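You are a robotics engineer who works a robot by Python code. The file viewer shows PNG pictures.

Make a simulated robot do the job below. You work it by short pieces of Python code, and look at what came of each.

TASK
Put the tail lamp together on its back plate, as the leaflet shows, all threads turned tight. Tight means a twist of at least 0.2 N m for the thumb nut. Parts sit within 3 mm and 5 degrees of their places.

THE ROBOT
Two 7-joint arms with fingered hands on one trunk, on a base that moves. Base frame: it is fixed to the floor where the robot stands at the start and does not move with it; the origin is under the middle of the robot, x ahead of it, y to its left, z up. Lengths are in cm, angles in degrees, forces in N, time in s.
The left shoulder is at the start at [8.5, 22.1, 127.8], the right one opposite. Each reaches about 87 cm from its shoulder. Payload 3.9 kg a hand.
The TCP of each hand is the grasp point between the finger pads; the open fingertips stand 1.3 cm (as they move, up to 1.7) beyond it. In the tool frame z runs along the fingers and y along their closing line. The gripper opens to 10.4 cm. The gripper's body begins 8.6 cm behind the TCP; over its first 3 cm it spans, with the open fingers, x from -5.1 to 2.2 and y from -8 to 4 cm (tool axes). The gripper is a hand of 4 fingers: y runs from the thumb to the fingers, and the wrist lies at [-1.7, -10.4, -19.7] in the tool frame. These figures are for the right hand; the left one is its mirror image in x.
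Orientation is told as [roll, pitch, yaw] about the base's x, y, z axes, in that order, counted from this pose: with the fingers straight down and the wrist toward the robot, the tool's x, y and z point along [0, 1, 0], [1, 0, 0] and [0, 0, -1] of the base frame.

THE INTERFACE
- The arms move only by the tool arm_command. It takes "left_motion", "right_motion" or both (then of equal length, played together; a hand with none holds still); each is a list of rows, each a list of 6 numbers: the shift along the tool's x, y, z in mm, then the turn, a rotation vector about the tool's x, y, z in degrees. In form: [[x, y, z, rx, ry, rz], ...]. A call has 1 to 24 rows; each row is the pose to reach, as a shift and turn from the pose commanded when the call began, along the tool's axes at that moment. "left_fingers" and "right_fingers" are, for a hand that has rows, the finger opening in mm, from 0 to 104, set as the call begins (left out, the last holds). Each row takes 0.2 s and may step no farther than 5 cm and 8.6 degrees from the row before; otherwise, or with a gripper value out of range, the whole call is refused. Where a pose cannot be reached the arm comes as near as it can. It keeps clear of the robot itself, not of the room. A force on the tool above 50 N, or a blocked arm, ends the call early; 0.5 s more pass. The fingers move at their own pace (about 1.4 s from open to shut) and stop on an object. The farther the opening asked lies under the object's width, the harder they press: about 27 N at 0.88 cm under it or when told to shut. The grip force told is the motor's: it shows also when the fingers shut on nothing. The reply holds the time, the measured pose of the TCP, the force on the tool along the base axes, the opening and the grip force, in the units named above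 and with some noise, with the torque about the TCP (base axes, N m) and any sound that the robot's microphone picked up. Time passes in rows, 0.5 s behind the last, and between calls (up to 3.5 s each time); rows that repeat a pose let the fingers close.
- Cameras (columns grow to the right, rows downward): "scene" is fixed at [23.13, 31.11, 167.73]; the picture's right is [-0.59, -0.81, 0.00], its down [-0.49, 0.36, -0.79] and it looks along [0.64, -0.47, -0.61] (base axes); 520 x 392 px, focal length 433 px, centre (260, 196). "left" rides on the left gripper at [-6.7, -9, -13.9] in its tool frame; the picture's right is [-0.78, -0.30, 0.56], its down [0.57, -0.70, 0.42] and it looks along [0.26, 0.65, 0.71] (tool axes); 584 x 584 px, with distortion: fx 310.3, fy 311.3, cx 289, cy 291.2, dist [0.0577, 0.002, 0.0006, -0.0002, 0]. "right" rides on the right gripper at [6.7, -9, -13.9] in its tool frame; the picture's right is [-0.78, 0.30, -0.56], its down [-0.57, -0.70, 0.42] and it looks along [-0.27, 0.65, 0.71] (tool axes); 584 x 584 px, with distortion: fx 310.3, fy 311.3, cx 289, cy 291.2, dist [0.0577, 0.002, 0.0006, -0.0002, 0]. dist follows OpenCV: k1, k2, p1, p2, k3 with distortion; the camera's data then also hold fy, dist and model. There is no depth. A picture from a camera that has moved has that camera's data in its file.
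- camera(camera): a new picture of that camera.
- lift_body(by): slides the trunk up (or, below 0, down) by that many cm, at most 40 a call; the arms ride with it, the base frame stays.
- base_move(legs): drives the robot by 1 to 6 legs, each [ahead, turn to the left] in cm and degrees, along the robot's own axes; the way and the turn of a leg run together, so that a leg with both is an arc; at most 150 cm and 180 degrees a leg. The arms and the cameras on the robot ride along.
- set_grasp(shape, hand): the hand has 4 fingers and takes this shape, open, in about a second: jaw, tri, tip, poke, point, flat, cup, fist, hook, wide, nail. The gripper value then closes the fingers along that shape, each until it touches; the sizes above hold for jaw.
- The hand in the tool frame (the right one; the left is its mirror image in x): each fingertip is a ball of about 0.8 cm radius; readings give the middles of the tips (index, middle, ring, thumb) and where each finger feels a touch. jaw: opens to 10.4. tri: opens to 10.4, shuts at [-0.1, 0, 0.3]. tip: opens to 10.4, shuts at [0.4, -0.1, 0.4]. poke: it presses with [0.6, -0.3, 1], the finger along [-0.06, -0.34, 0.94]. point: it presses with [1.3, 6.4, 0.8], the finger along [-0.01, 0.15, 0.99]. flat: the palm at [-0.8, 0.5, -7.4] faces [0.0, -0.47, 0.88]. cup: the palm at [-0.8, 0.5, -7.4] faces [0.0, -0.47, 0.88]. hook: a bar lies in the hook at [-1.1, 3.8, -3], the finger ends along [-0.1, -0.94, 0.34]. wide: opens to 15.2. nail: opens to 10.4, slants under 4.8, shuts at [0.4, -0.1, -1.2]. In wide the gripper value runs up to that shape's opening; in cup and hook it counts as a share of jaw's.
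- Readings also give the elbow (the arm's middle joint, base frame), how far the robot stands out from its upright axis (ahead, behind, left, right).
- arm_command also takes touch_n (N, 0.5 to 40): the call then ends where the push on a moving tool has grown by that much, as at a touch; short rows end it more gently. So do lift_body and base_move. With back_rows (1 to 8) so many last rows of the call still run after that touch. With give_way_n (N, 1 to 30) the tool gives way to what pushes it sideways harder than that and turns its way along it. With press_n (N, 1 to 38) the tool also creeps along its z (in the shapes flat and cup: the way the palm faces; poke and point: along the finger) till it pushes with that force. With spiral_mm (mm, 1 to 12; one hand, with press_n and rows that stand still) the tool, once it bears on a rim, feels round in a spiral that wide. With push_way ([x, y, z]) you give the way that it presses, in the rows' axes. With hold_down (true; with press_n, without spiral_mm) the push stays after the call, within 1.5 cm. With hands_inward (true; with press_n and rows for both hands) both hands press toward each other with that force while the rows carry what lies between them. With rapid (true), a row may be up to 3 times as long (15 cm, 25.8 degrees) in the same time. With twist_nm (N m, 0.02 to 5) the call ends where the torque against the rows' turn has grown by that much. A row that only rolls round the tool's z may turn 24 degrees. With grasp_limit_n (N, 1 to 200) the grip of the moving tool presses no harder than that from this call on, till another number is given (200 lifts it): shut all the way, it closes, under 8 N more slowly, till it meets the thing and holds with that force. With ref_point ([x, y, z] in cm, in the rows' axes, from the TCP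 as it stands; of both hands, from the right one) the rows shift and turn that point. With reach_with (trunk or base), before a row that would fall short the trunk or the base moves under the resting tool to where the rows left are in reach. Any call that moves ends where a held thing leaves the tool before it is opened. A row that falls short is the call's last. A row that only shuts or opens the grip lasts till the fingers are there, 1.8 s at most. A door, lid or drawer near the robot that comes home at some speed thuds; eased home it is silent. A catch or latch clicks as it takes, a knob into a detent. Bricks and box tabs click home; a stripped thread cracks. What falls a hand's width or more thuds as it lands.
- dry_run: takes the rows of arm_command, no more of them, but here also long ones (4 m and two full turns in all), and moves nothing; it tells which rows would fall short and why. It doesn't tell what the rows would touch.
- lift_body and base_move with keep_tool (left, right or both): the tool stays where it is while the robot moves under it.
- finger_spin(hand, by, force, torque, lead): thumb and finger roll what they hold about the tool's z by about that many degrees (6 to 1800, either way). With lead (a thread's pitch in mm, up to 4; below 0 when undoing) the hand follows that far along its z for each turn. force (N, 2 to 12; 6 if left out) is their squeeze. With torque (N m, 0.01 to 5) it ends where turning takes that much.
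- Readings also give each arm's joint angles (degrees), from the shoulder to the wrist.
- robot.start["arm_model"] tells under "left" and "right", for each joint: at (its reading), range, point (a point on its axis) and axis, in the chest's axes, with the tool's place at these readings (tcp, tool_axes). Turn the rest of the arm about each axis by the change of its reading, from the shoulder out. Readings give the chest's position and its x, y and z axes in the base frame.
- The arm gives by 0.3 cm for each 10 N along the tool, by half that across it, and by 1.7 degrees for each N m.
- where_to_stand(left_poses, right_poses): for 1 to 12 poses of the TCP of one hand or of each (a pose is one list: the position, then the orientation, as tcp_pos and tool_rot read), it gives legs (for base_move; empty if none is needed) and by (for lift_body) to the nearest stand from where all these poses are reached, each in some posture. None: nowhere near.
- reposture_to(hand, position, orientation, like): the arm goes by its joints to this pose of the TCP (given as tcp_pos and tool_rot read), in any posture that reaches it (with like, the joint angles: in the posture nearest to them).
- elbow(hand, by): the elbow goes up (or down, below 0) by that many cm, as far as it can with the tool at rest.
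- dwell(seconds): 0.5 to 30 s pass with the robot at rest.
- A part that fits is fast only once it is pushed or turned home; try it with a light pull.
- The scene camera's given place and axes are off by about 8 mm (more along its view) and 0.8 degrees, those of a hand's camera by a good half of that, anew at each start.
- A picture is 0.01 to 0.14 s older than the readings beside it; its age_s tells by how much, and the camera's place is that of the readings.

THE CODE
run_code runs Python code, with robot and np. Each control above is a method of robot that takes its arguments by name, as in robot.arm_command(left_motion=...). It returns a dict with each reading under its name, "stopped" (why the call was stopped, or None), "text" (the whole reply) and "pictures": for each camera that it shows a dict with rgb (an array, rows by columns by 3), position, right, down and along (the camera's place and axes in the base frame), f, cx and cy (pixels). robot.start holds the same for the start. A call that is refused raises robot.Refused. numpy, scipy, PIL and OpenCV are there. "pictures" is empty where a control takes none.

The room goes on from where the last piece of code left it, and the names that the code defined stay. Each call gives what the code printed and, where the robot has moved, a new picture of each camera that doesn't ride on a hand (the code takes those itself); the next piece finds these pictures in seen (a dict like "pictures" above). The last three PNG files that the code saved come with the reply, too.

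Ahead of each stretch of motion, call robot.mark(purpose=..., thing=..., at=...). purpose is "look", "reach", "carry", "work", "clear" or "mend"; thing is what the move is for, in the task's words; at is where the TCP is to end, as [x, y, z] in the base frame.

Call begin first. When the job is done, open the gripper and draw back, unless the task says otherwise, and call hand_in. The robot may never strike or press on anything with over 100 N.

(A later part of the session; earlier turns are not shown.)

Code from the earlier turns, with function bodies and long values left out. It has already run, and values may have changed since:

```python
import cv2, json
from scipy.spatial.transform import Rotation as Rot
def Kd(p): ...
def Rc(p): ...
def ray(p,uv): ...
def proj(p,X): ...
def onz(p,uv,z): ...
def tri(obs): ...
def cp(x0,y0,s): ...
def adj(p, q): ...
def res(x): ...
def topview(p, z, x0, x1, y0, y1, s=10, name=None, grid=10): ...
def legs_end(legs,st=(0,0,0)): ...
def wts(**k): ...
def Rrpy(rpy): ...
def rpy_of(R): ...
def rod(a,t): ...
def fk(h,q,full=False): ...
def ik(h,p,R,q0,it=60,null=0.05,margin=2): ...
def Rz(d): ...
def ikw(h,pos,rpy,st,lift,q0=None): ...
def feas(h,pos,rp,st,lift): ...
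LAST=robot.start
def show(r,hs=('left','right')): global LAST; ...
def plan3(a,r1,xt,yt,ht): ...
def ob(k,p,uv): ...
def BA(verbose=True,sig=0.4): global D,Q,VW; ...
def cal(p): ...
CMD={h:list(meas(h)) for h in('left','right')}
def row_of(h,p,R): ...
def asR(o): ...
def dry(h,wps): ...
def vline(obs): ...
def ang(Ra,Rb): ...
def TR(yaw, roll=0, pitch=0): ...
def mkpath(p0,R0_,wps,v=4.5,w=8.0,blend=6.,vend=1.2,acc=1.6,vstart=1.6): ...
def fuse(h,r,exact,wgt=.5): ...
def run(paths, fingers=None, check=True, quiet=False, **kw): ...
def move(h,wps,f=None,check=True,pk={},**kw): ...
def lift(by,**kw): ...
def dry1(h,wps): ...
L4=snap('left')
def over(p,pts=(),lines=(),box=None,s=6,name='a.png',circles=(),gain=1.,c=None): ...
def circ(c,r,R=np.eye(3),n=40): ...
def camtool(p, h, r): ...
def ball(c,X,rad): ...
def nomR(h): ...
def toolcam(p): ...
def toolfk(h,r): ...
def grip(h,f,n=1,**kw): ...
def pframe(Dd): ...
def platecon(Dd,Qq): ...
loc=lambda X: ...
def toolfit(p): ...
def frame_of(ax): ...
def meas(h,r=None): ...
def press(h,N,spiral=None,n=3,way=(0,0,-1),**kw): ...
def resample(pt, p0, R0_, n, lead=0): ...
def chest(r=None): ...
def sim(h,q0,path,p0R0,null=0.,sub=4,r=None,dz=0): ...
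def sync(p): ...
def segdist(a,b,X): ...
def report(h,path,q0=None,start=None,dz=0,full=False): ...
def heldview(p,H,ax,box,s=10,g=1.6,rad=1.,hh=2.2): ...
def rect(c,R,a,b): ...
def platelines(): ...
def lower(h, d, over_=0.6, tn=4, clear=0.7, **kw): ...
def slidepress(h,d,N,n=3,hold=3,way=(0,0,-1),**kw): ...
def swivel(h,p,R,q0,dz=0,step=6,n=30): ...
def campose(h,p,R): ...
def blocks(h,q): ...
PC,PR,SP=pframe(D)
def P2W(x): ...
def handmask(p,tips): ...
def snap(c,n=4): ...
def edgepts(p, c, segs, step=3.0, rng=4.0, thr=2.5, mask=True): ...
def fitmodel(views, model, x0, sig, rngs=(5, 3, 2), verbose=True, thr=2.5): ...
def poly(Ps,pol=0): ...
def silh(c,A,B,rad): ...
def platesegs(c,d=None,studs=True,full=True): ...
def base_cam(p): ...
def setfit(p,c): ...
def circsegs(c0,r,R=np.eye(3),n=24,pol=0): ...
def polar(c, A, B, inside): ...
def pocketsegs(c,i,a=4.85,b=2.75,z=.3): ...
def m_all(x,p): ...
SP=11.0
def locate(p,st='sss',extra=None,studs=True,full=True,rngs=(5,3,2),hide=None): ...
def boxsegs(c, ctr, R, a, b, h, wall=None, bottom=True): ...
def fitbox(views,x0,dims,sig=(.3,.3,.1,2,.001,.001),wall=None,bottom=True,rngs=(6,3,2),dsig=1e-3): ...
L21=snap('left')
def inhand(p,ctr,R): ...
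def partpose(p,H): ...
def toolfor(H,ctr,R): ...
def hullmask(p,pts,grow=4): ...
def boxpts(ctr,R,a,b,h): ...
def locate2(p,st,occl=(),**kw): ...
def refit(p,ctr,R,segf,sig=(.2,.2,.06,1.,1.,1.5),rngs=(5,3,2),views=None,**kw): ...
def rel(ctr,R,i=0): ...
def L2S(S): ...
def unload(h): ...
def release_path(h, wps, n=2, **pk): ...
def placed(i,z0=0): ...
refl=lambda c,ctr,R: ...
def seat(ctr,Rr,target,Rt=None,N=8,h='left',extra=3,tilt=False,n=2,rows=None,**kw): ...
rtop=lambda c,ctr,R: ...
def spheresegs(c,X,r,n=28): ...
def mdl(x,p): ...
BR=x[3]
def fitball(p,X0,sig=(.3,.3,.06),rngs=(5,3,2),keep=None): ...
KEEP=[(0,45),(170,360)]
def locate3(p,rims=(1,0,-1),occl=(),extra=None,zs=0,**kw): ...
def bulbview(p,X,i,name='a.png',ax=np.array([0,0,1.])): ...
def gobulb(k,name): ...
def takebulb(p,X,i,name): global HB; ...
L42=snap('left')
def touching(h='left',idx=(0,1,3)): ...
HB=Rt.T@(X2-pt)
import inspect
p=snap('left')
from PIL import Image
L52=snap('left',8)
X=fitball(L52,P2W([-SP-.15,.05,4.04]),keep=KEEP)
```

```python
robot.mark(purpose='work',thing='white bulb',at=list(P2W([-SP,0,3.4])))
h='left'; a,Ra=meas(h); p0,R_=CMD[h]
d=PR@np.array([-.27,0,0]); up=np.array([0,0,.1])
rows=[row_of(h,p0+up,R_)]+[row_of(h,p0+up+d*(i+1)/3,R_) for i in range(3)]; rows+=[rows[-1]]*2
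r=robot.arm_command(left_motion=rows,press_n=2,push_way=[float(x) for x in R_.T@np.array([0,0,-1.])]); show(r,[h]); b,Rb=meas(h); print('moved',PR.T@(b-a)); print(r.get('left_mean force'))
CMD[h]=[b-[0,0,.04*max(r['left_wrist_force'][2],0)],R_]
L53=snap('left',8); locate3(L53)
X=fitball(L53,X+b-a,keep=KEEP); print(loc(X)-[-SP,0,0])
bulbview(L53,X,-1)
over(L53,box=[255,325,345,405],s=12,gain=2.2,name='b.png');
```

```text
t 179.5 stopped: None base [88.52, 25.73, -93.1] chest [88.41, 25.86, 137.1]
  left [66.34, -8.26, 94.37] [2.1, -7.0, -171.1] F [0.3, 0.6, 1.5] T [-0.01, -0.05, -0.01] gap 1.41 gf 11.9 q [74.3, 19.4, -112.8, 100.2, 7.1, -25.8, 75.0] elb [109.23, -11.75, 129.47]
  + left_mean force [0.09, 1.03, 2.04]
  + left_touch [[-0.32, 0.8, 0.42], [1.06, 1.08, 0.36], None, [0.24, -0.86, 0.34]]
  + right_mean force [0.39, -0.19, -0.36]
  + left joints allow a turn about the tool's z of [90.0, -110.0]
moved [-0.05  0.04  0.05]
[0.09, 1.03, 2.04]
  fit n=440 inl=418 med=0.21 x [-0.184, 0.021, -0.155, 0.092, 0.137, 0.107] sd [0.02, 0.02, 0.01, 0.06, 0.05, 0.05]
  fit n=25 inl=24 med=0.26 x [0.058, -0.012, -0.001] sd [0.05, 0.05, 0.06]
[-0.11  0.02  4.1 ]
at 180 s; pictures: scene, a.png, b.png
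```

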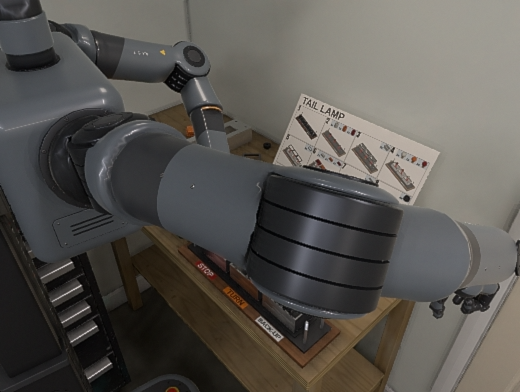

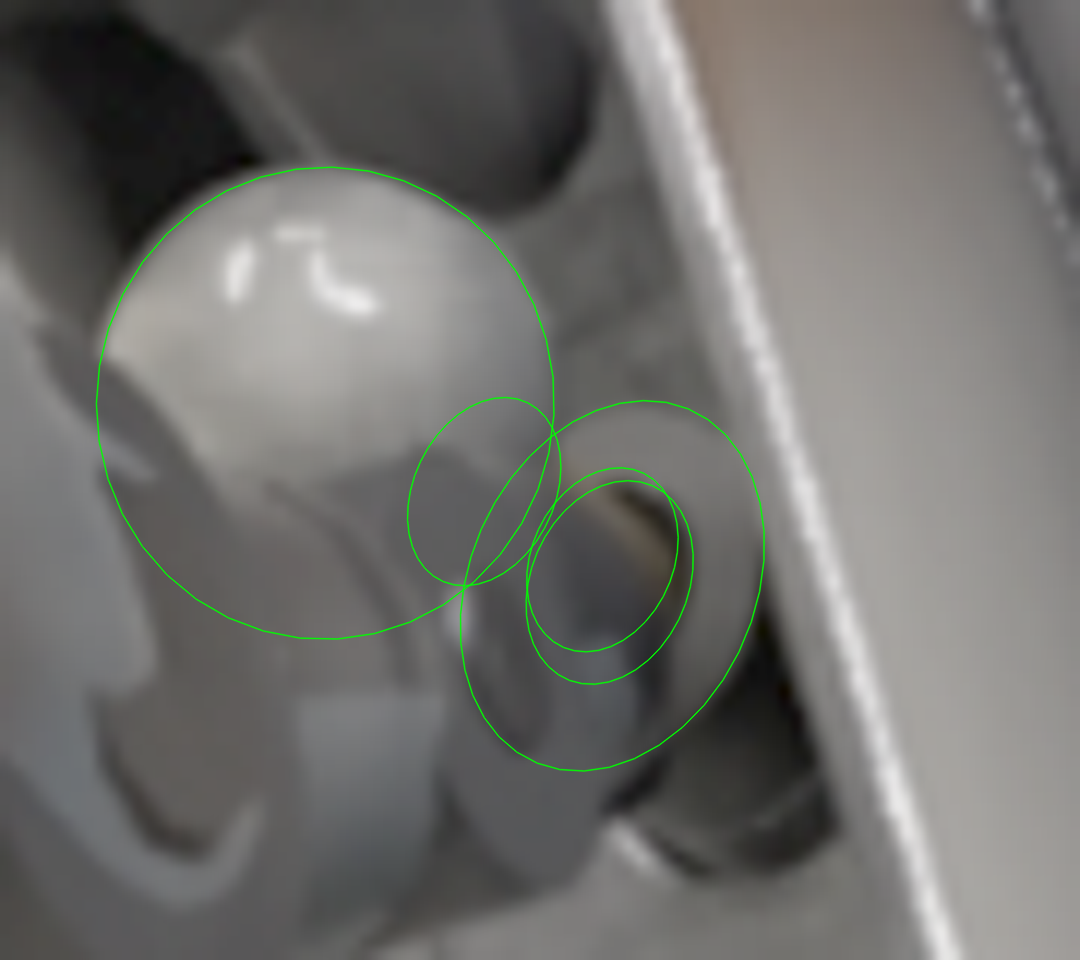

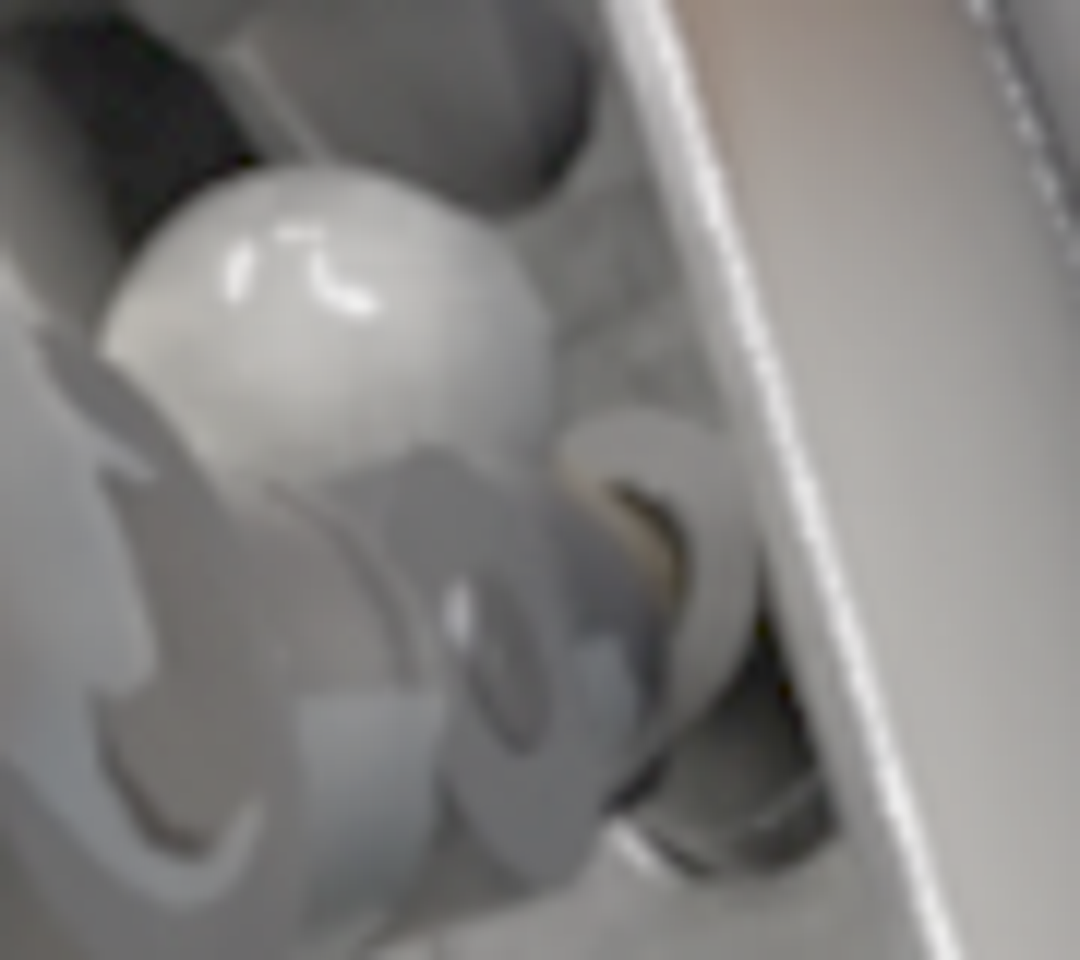

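```python
h='left'; a,Ra=meas(h); p0,R_=CMD[h]
d=PR@np.array([-.12,0.02,0]); rows=[]
for i in range(3):
    f=(i+1)/3; dR=Rot.from_rotvec(PR[:,1]*np.radians(4*f)).as_matrix(); arm=a-X
    rows.append(row_of(h,p0+d*f+dR@arm-arm,dR@R_))
rows+=[rows[-1]]*3
r=robot.arm_command(left_motion=rows,press_n=2,push_way=[float(x) for x in R_.T@np.array([0,0,-1.])]); show(r,[h]); b,Rb=meas(h); print('moved',PR.T@(b-a)); print(r.get('left_mean force'))
CMD[h]=[b-[0,0,.04*max(r['left_wrist_force'][2],0)],dR@R_]
L54=snap('left',8); locate3(L54)
X=fitball(L54,X+b-a,keep=KEEP); print(loc(X)-[-SP,0,0])
bulbview(L54,X,-1)
over(L54,box=[255,325,345,405],s=12,gain=2.2,name='b.png');
```

```text
t 181.0 stopped: None base [88.52, 25.73, -93.2] chest [88.42, 25.84, 137.1]
  left [66.29, -8.23, 94.18] [1.7, -10.8, -171.0] F [1.6, 0.4, 0.6] T [0.02, -0.02, 0.0] gap 1.37 gf 12.0 q [68.0, 21.6, -109.9, 99.1, 0.0, -24.1, 74.8] elb [111.01, -10.99, 126.79]
  + left_mean force [0.95, 0.64, 0.59]
  + left_touch [[-0.39, 0.76, 0.36], [0.96, 1.04, 0.43], None, [0.18, -1.02, 0.26]]
  + right_mean force [0.04, -0.03, 0.04]
  + left joints allow a turn about the tool's z of [110.0, -100.0]
moved [-0.01  0.07 -0.25]
[0.95, 0.64, 0.59]
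  fit n=196 inl=182 med=0.11 x [-0.008, -0.118, -0.116, 0.044, 0.091, 0.097] sd [0.02, 0.02, 0.03, 0.08, 0.07, 0.07]
  fit n=27 inl=26 med=0.26 x [-0.004, 0.227, 0.003] sd [0.05, 0.04, 0.06]
[-0.1   0.31  3.86]
at 181 s; pictures: scene, a.png, b.png
```

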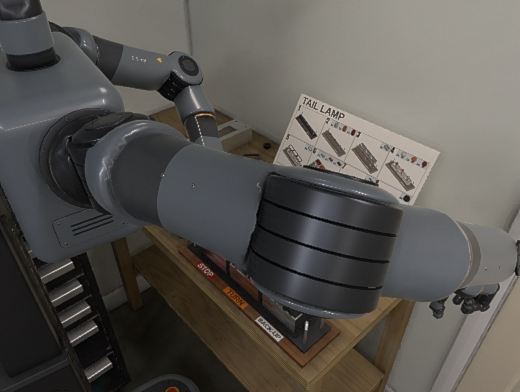

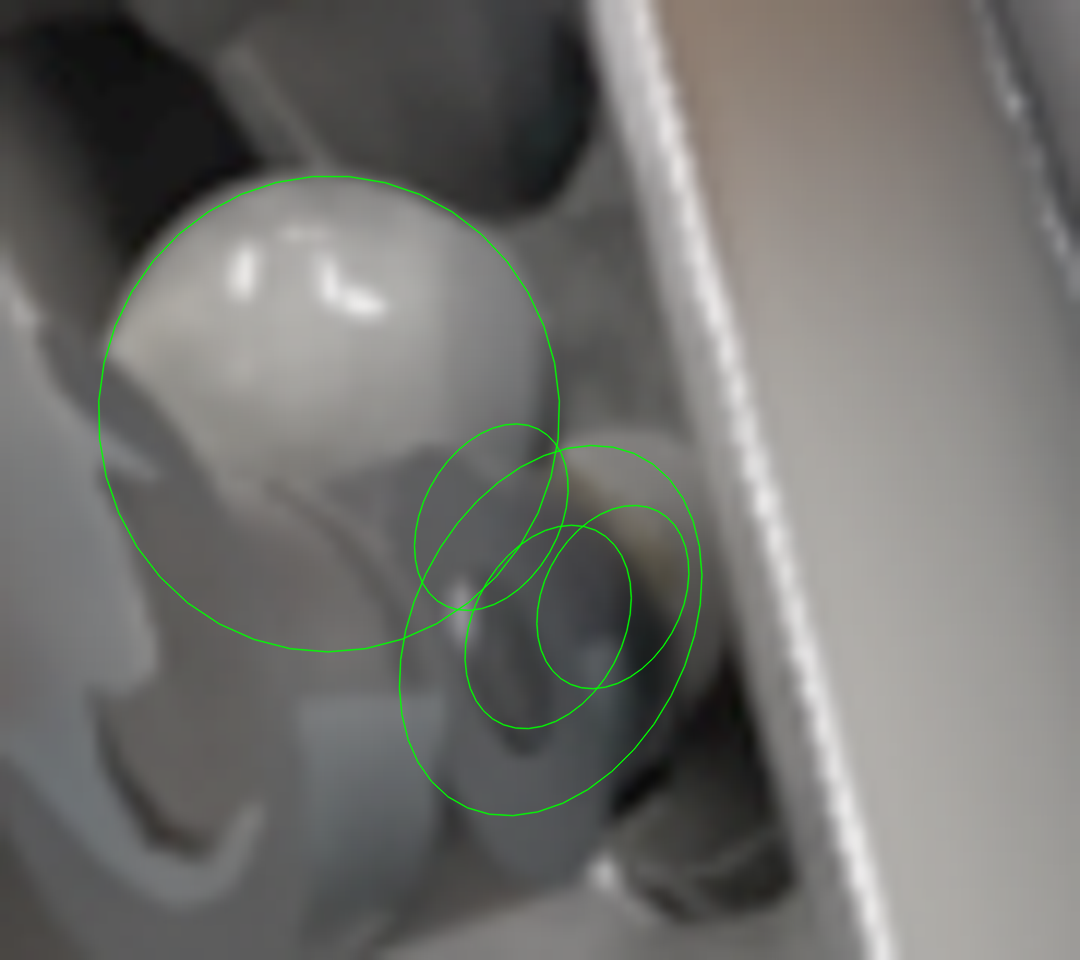

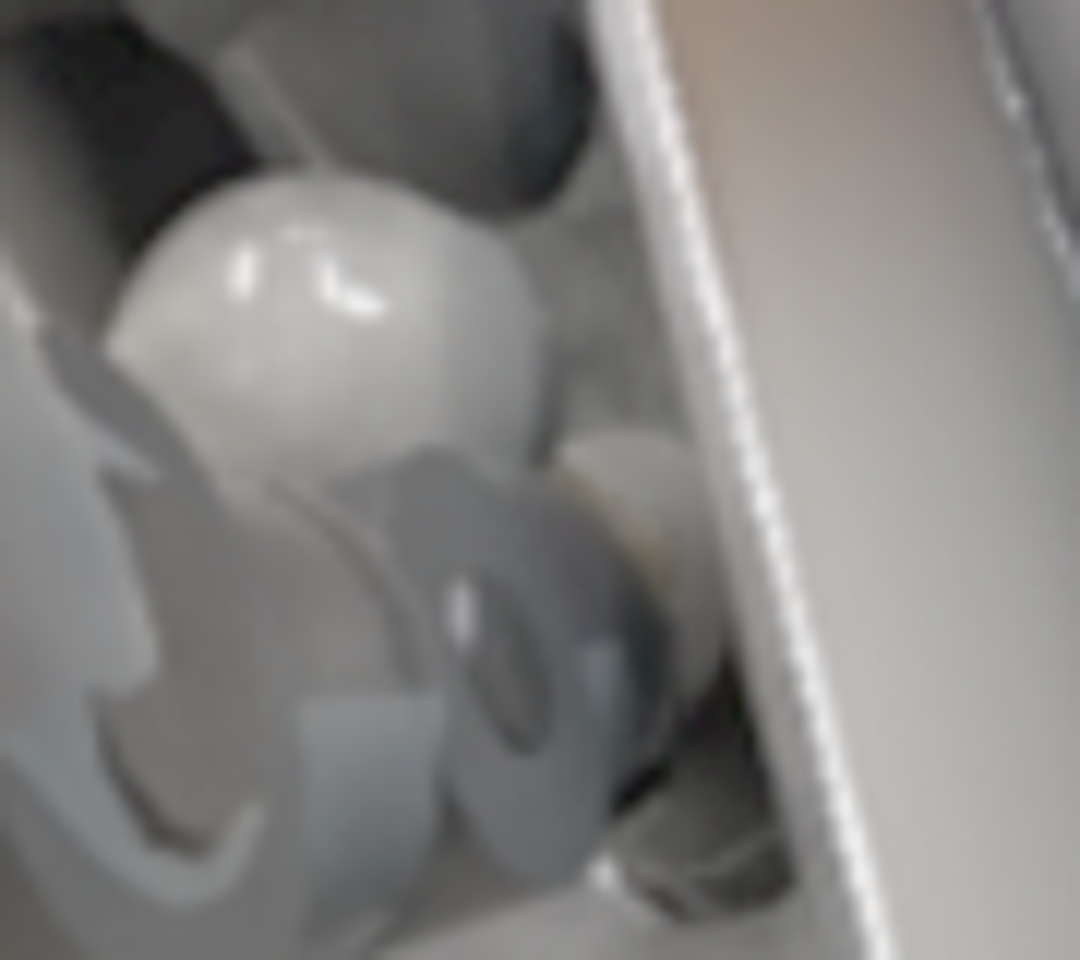

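```python
r=press('left',8,n=6)
print(r['text'][:200])
L55=snap('left',8); locate3(L55)
X=fitball(L55,toolfit(L55)[0]+toolfit(L55)[1]@HB,keep=KEEP); print(loc(X)-[-SP,0,0])
bulbview(L55,X,-1);
```

```text
t 182.4 stopped: None base [88.52, 25.73, -93.1] chest [88.54, 25.89, 137.15]
  left [66.2, -8.21, 93.4] [1.8, -11.0, -171.0] F [3.3, 1.0, 9.0] T [-0.04, -0.02, 0.04] gap 1.37 gf 12.3 q [66.4, 21.0, -109.7, 97.5, -0.9, -23.6, 74.4] elb [111.27, -10.51, 126.06]
  + left_mean force [2.73, 0.64, 3.46]
  + left_touch [[-0.46, 0.77, 0.38], [1.0, 1.1, 0.43], None, [0.16, -1.0, 0.33]]
  + right_mean force [0.0, -0.02, -0.02]
  + left joints allow a turn about the tool's z of [100.0, -100.0]
  moved [-0.14 -0.17 -0.7 ] now [66.16 -8.29 93.45]
clock: 182.4
left_tcp_pos: [66.2, -8.21, 93.4]
left_tool_rot: [1.8, -11.0, -171.0]
left_wrist_force: [3.3, 1.0, 9.0]
left_mean force: [2.73, 0.64, 3.46]
left_ft_torque: [-0.04, -0.02, 0.04]
left_finge
  fit n=313 inl=293 med=0.18 x [-0.033, 0.098, -0.131, 0.019, 0.118, 0.112] sd [0.02, 0.02, 0.02, 0.08, 0.07, 0.07]
  fit n=14 inl=13 med=0.36 x [-0.045, 0.185, -0.0] sd [0.06, 0.04, 0.06]
[-0.08  0.38  3.05]
at 182 s; pictures: scene, a.png
```

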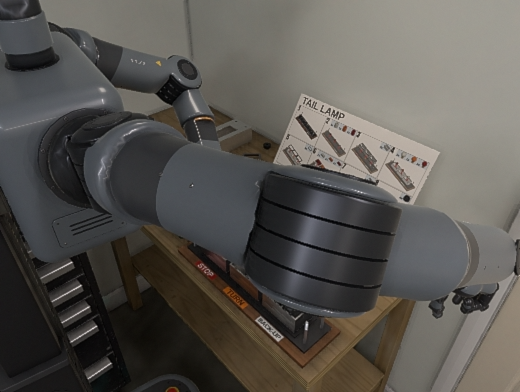

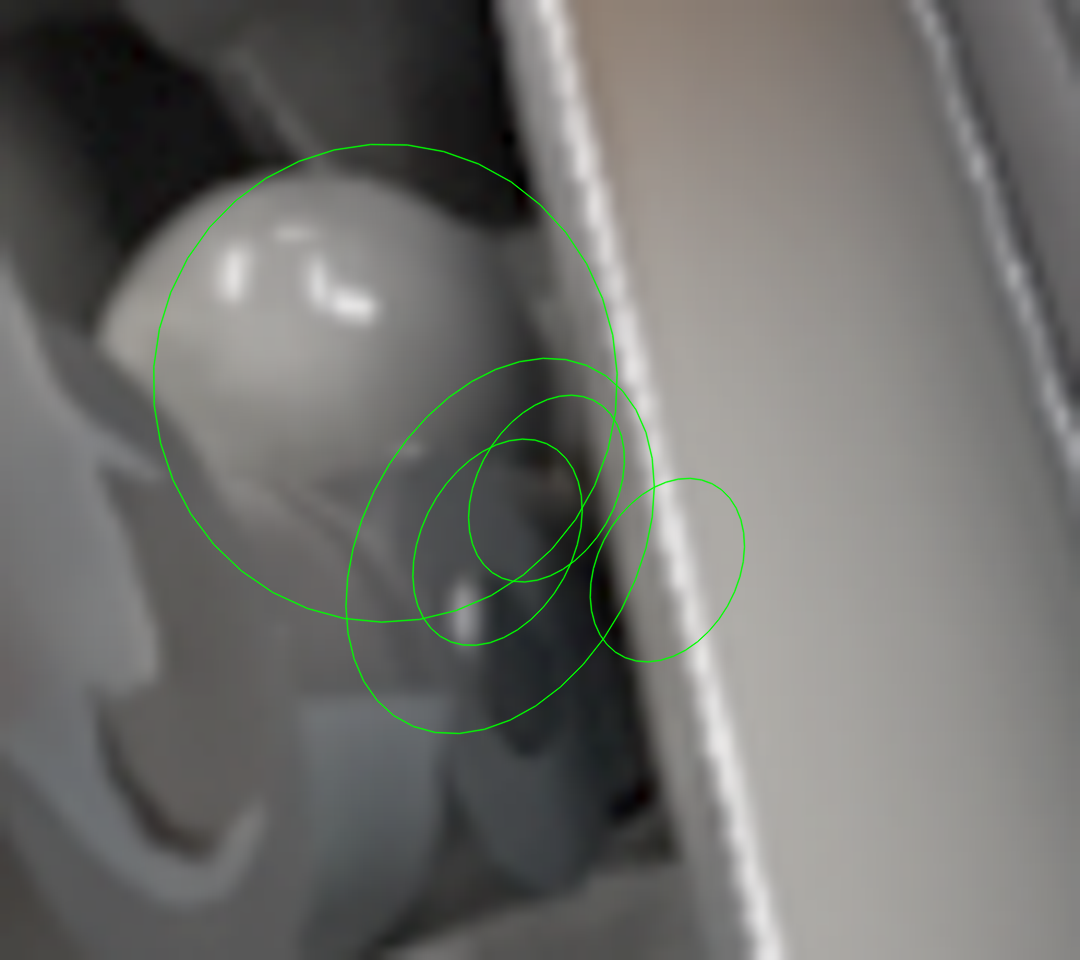

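```python
r=slidepress('left',PR@np.array([.25,.05,0]),11,n=2,hold=3)
print([l for l in r['text'].split('\n') if 'hear' in l or 'snap' in l])
```

```text
t 183.6 stopped: None base [88.52, 25.73, -93.2] chest [88.48, 25.82, 136.99]
  left [66.27, -8.19, 93.35] [1.9, -11.3, -171.2] F [0.3, 1.1, 9.7] T [-0.08, 0.0, -0.02] gap 1.4 gf 12.5 q [65.9, 21.3, -109.5, 97.7, -1.6, -23.7, 74.3] elb [111.44, -10.41, 125.69]
  + left_mean force [0.51, -0.07, 9.94]
  + left_touch [[-0.41, 0.78, 0.48], [0.86, 1.21, 0.34], None, [0.22, -0.94, 0.28]]
  + right_mean force [0.03, -0.14, -0.13]
  + left joints allow a turn about the tool's z of [110.0, -100.0]
  moved [ 0.15  0.16 -0.08] now [66.3  -8.13 93.36]
[]
at 184 s; pictures: scene
```

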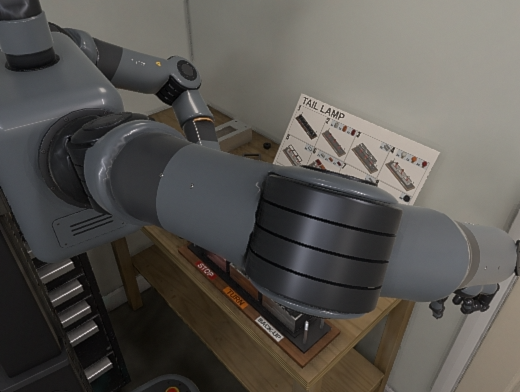

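```python
print(LAST['text'])
L56=snap('left',8); locate3(L56)
pt,Rt=toolfit(L56); print('tcp in plate',loc(pt)-[-SP,0,0])
X=fitball(L56,P2W([-SP,0,3.05]),keep=KEEP,rngs=(3,2)); print(loc(X)-[-SP,0,0], Rt.T@(X-pt))
bulbview(L56,X,-1)
for n in ['L38','L39','L40','L41','L42','L43','L44','L46','L47','L48','L49','L50','L51','L52']:
    p=globals()[n]; a,Ra=toolfit(p); print(n,loc(a).round(2),rpy_of(Ra).round(1),'fit' in p)
```

```text
clock: 183.6
left_tcp_pos: [66.27, -8.19, 93.35]
left_tool_rot: [1.9, -11.3, -171.2]
left_wrist_force: [0.3, 1.1, 9.7]
left_mean force: [0.51, -0.07, 9.94]
left_ft_torque: [-0.08, 0.0, -0.02]
left_finger_gap: 1.4
left_gripper_force: 12.5
left_shape: tri
left_fingertips: [[-0.76, 1.2, 0.35], [1.13, 1.65, 0.26], [2.93, -0.41, -6.44], [0.12, -1.51, 0.29]]
left_touch: [[-0.41, 0.78, 0.48], [0.86, 1.21, 0.34], -, [0.22, -0.94, 0.28]]
left_joint angles: [65.9, 21.3, -109.5, 97.7, -1.6, -23.7, 74.3]
left_elbow: [111.44, -10.41, 125.69]
right_tcp_pos: [41.76, -24.02, 106.15]
right_tool_rot: [-0.1, -0.1, -104.0]
right_wrist_force: [-0.9, 0.5, -0.3]
right_mean force: [0.03, -0.14, -0.13]
right_ft_torque: [-0.01, 0.0, -0.01]
right_finger_gap: 3.28
right_gripper_force: 0.1
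right_shape: tri
right_fingertips: [[0.89, 2.44, 0.45], [-1.18, 2.42, 0.33], [-3.01, -0.73, -5.39], [-0.04, -2.46, 0.3]]
right_joint angles: [93.6, 100.3, -123.9, 99.0, -102.4, 23.0, -140.5]
right_elbow: [38.72, 13.37, 146.55]
left joints allow a turn about the tool's z of: [110.0, -100.0]
trunk travel left (down, up): [-82.3, 11.7]
robot x, y, heading: [88.52, 25.73, -93.2]
stands out: [58.5, 23.5, 31.8, 56.5]
chest position: [88.48, 25.82, 136.99]
chest axes: [[-0.057, -0.9984, 0.0005], [0.9984, -0.057, -0.0002], [0.0002, 0.0005, 1.0]]
  fit n=315 inl=295 med=0.20 x [-0.091, 0.043, -0.044, 0.033, 0.099, 0.114] sd [0.02, 0.02, 0.02, 0.08, 0.07, 0.07]
tcp in plate [0.09 0.53 3.3 ]
  fit n=24 inl=20 med=0.40 x [-0.111, 0.057, 0.018] sd [0.06, 0.05, 0.06]
[-0.1   0.07  3.07] [0.44 0.17 0.29]
L38 [10.83  0.12  5.46] [  -0.    -0.  -171.1] True
L39 [10.95  0.12  3.26] [   0.    -3.4 -171.1] True
L40 [ 26.86 -21.28   1.03] [  -0.1   -0.1 -171.1] False
L41 [-0.14  0.36  5.25] [  -0.    -0.1 -171. ] True
L42 [0.12 0.4  3.31] [   0.3    3.1 -171. ] True
L43 [ 22.11 -21.24   0.85] [  -0.1    0.3 -170.6] False
L44 [-11.36   0.19   5.22] [   0.2    0.2 -171. ] True
L46 [ 22.29 -21.25   5.9 ] [   0.     0.1 -171.1] False
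L47 [-11.11   0.09   5.64] [  -0.1   -0.2 -171. ] True
L48 [-11.19   0.28   4.51] [   2.2   -7.2 -171.1] True
L49 [-10.67   0.32   4.68] [   2.1   -7.1 -171. ] True
L50 [-10.97   0.53   4.37] [   2.2   -7.1 -171.1] True
L51 [-10.91   0.49   4.35] [   2.1   -7.1 -171.1] True
L52 [-10.8    0.49   4.43] [   2.1   -7.  -171.4] True
at 184 s; pictures: a.png
```

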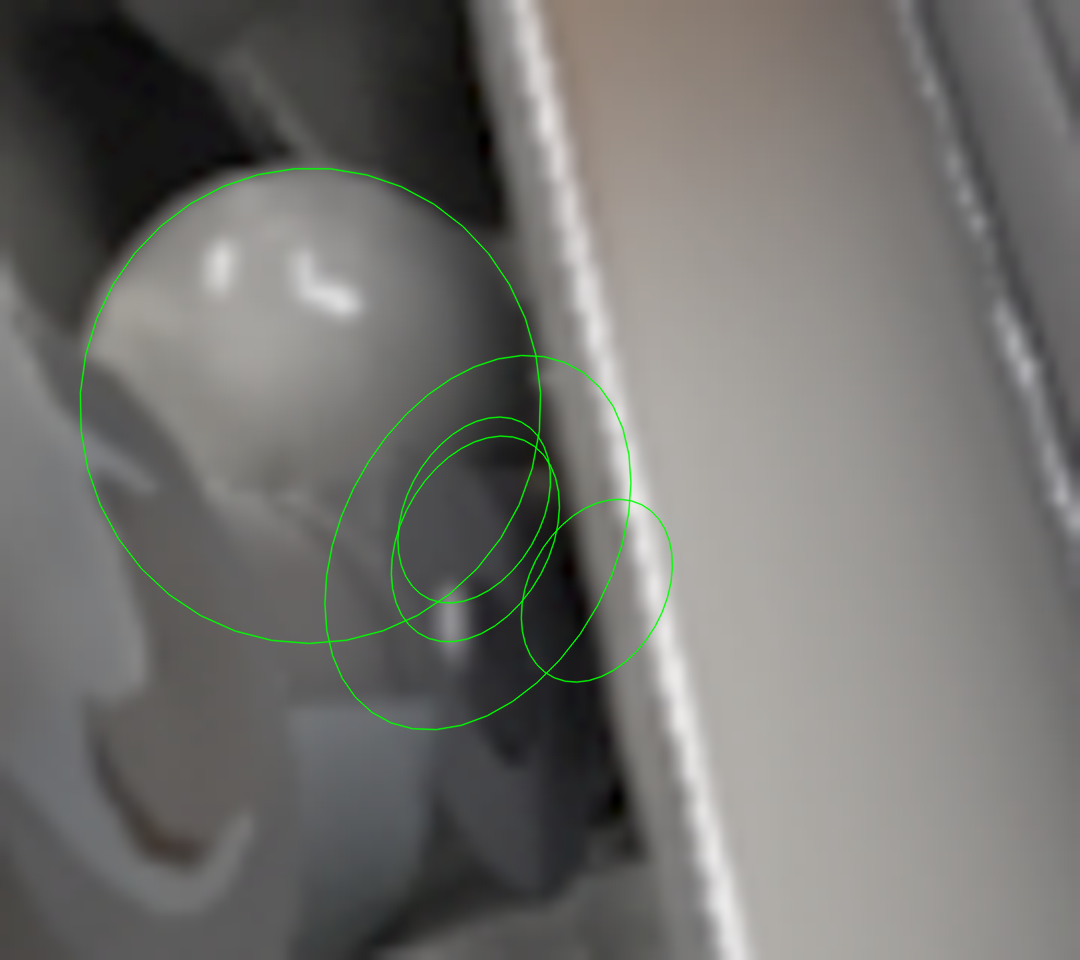

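```python
r=slidepress('left',PR@np.array([.15,-.05,0]),15,n=2,hold=3)
print(r['text'][:700])
```

```text
t 184.8 stopped: None base [88.52, 25.73, -93.2] chest [88.47, 25.97, 137.04]
  left [66.4, -8.26, 93.13] [2.0, -11.5, -171.3] F [-0.5, 0.5, 15.5] T [-0.05, 0.07, 0.01] gap 1.45 gf 12.1 q [65.5, 21.4, -109.4, 97.4, -2.0, -23.4, 74.1] elb [111.47, -10.39, 125.8]
  + left_mean force [-0.41, 0.35, 14.04]
  + left_touch [[-0.45, 0.84, 0.34], [0.96, 1.15, 0.3], None, [0.16, -0.92, 0.17]]
  + right_mean force [-0.02, -0.04, 0.12]
  + left joints allow a turn about the tool's z of [110.0, -100.0]
  + heard snap
  moved [ 0.14  0.01 -0.13] now [66.44 -8.12 93.23]
clock: 184.8
left_tcp_pos: [66.4, -8.26, 93.13]
left_tool_rot: [2.0, -11.5, -171.3]
left_wrist_force: [-0.5, 0.5, 15.5]
left_mean force: [-0.41, 0.35, 14.04]
left_ft_torque: [-0.05, 0.07, 0.01]
left_finger_gap: 1.45
left_gripper_force: 12.1
left_shape: tri
left_fingertips: [[-0.76, 1.2, 0.35], [1.13, 1.65, 0.26], [2.93, -0.41, -6.44], [0.08, -1.47, 0.17]]
left_touch: [[-0.45, 0.84, 0.34], [0.96, 1.15, 0.3], -, [0.16, -0.92, 0.17]]
left_joint angles: [65.5, 21.4, -109.4, 97.4, -2.0, -23.4, 74.1]
left_elbow: [111.47, -10.39, 125.8]
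right_tcp_pos: [41.74, -23.97, 106.27]
right_tool_rot: [-0.1, -0.2, -104.0]
right_wrist_force: [-0.1, 0.5, 0.2]
right_mean force: [-0.02, -0.04, 0.12]
right_ft_torq
at 185 s; pictures: scene
```

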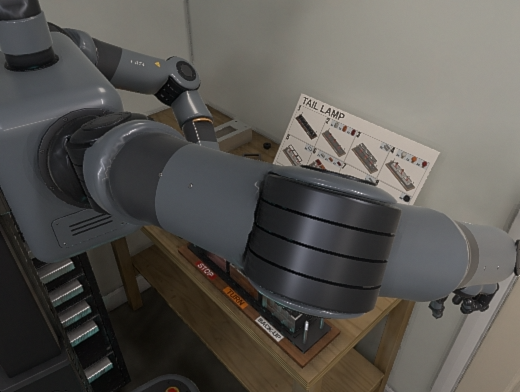

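```python
CMD['left'][0]=CMD['left'][0]-[0,0,.04*15]
def sheet(names,name='a.png',s=292,cols=5):
    ims=[]
    for n in names:
        p=globals()[n]; im=np.array(Image.fromarray(p['rgb']).resize((s,s),Image.LANCZOS)); cv2.putText(im,n,(4,18),0,.6,(255,0,0),2); ims.append(im)
    while len(ims)%cols: ims.append(np.zeros_like(ims[0]))
    Image.fromarray(np.vstack([np.hstack(ims[i:i+cols]) for i in range(0,len(ims),cols)])).save(name)
ok=lambda n: isinstance(globals().get(n),dict) and 'rgb' in globals()[n]
Ls=[f'L{i}' for i in range(57) if ok(f'L{i}')]; Rs_=[f'R{i}' for i in range(57) if ok(f'R{i}')]+[f'S{i}' for i in range(10) if ok(f'S{i}')]
sheet(Ls[:25],'a.png'); sheet(Ls[25:50],'b.png'); sheet(Rs_,'c.png')
```

```text
at 185 s; pictures: a.png, b.png, c.png
```

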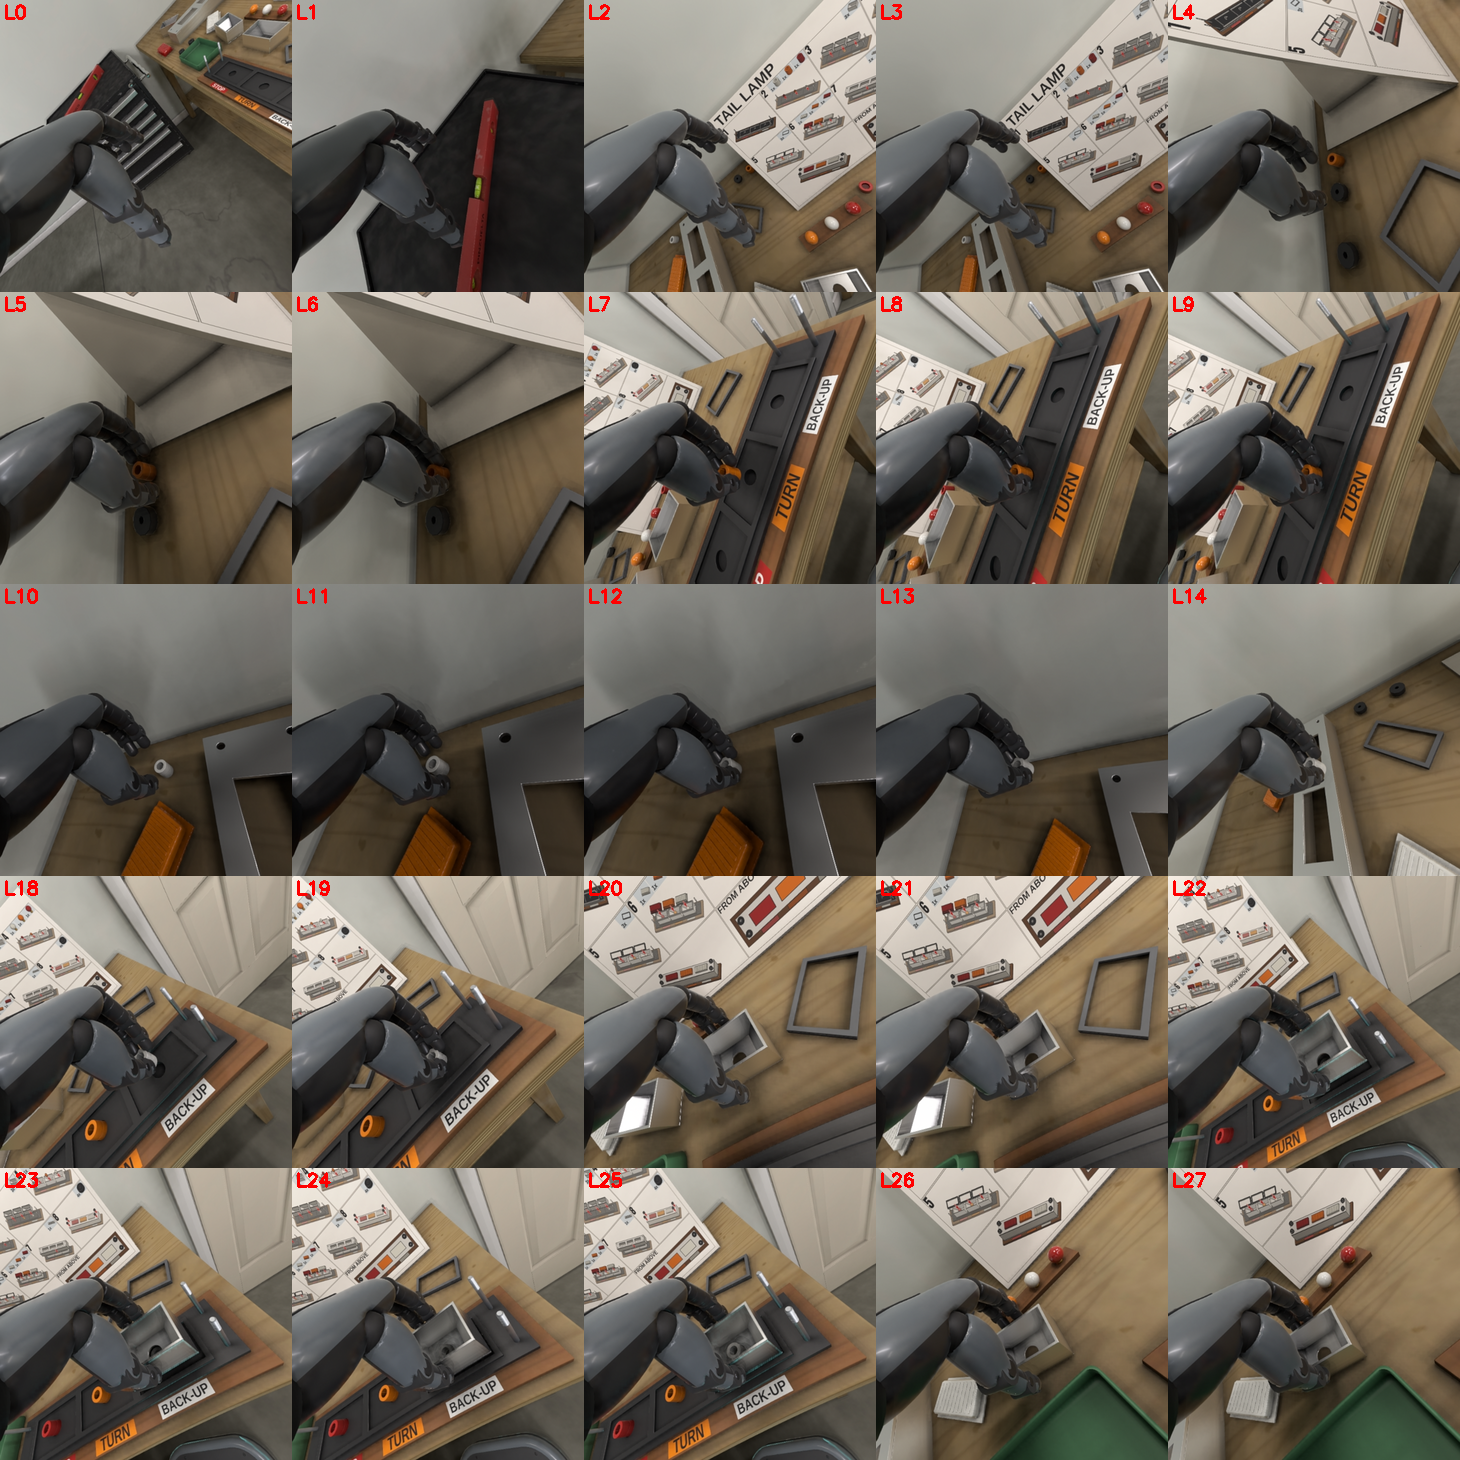

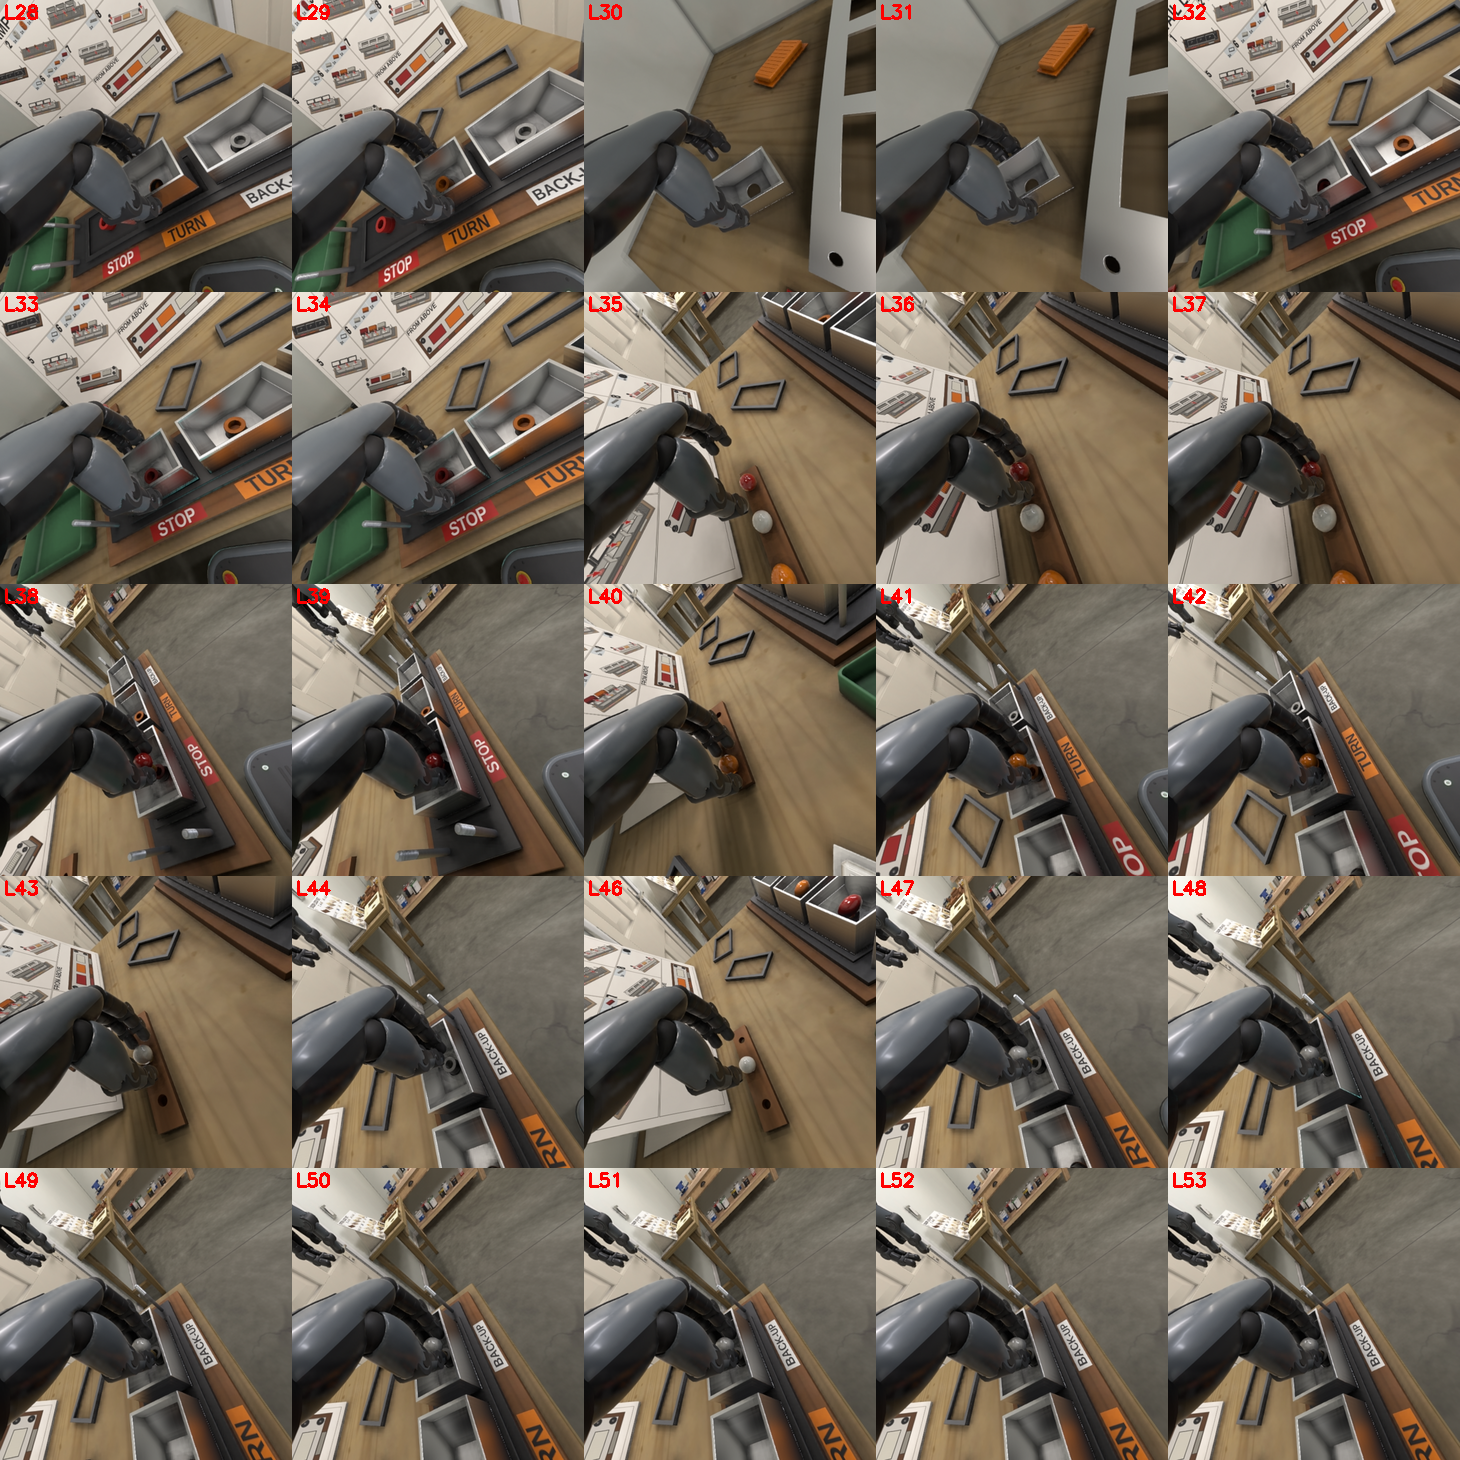

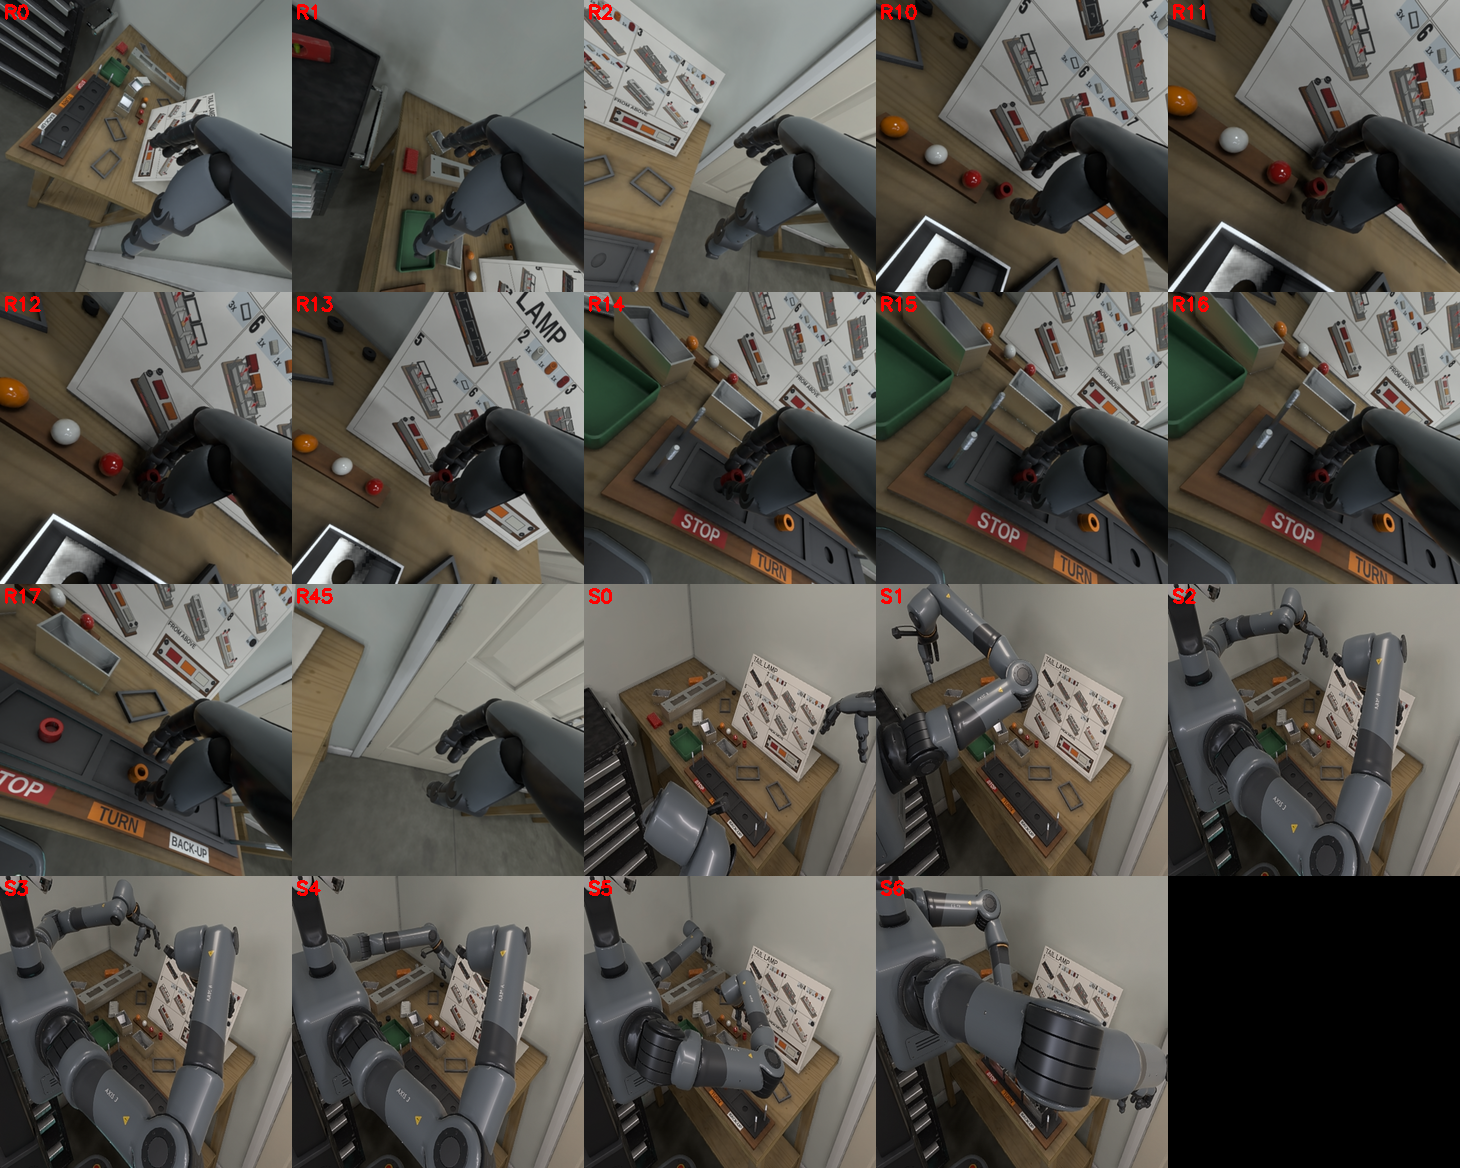

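```python
over(L21,box=[390,130,584,340],s=5,gain=1.6,name='a.png');
over(L42,box=[120,390,260,580],s=6,gain=1.6,name='b.png');
over(L4,box=[400,300,584,584],s=4,gain=2.,name='c.png');
```

```text
at 185 s; pictures: a.png, b.png, c.png
```

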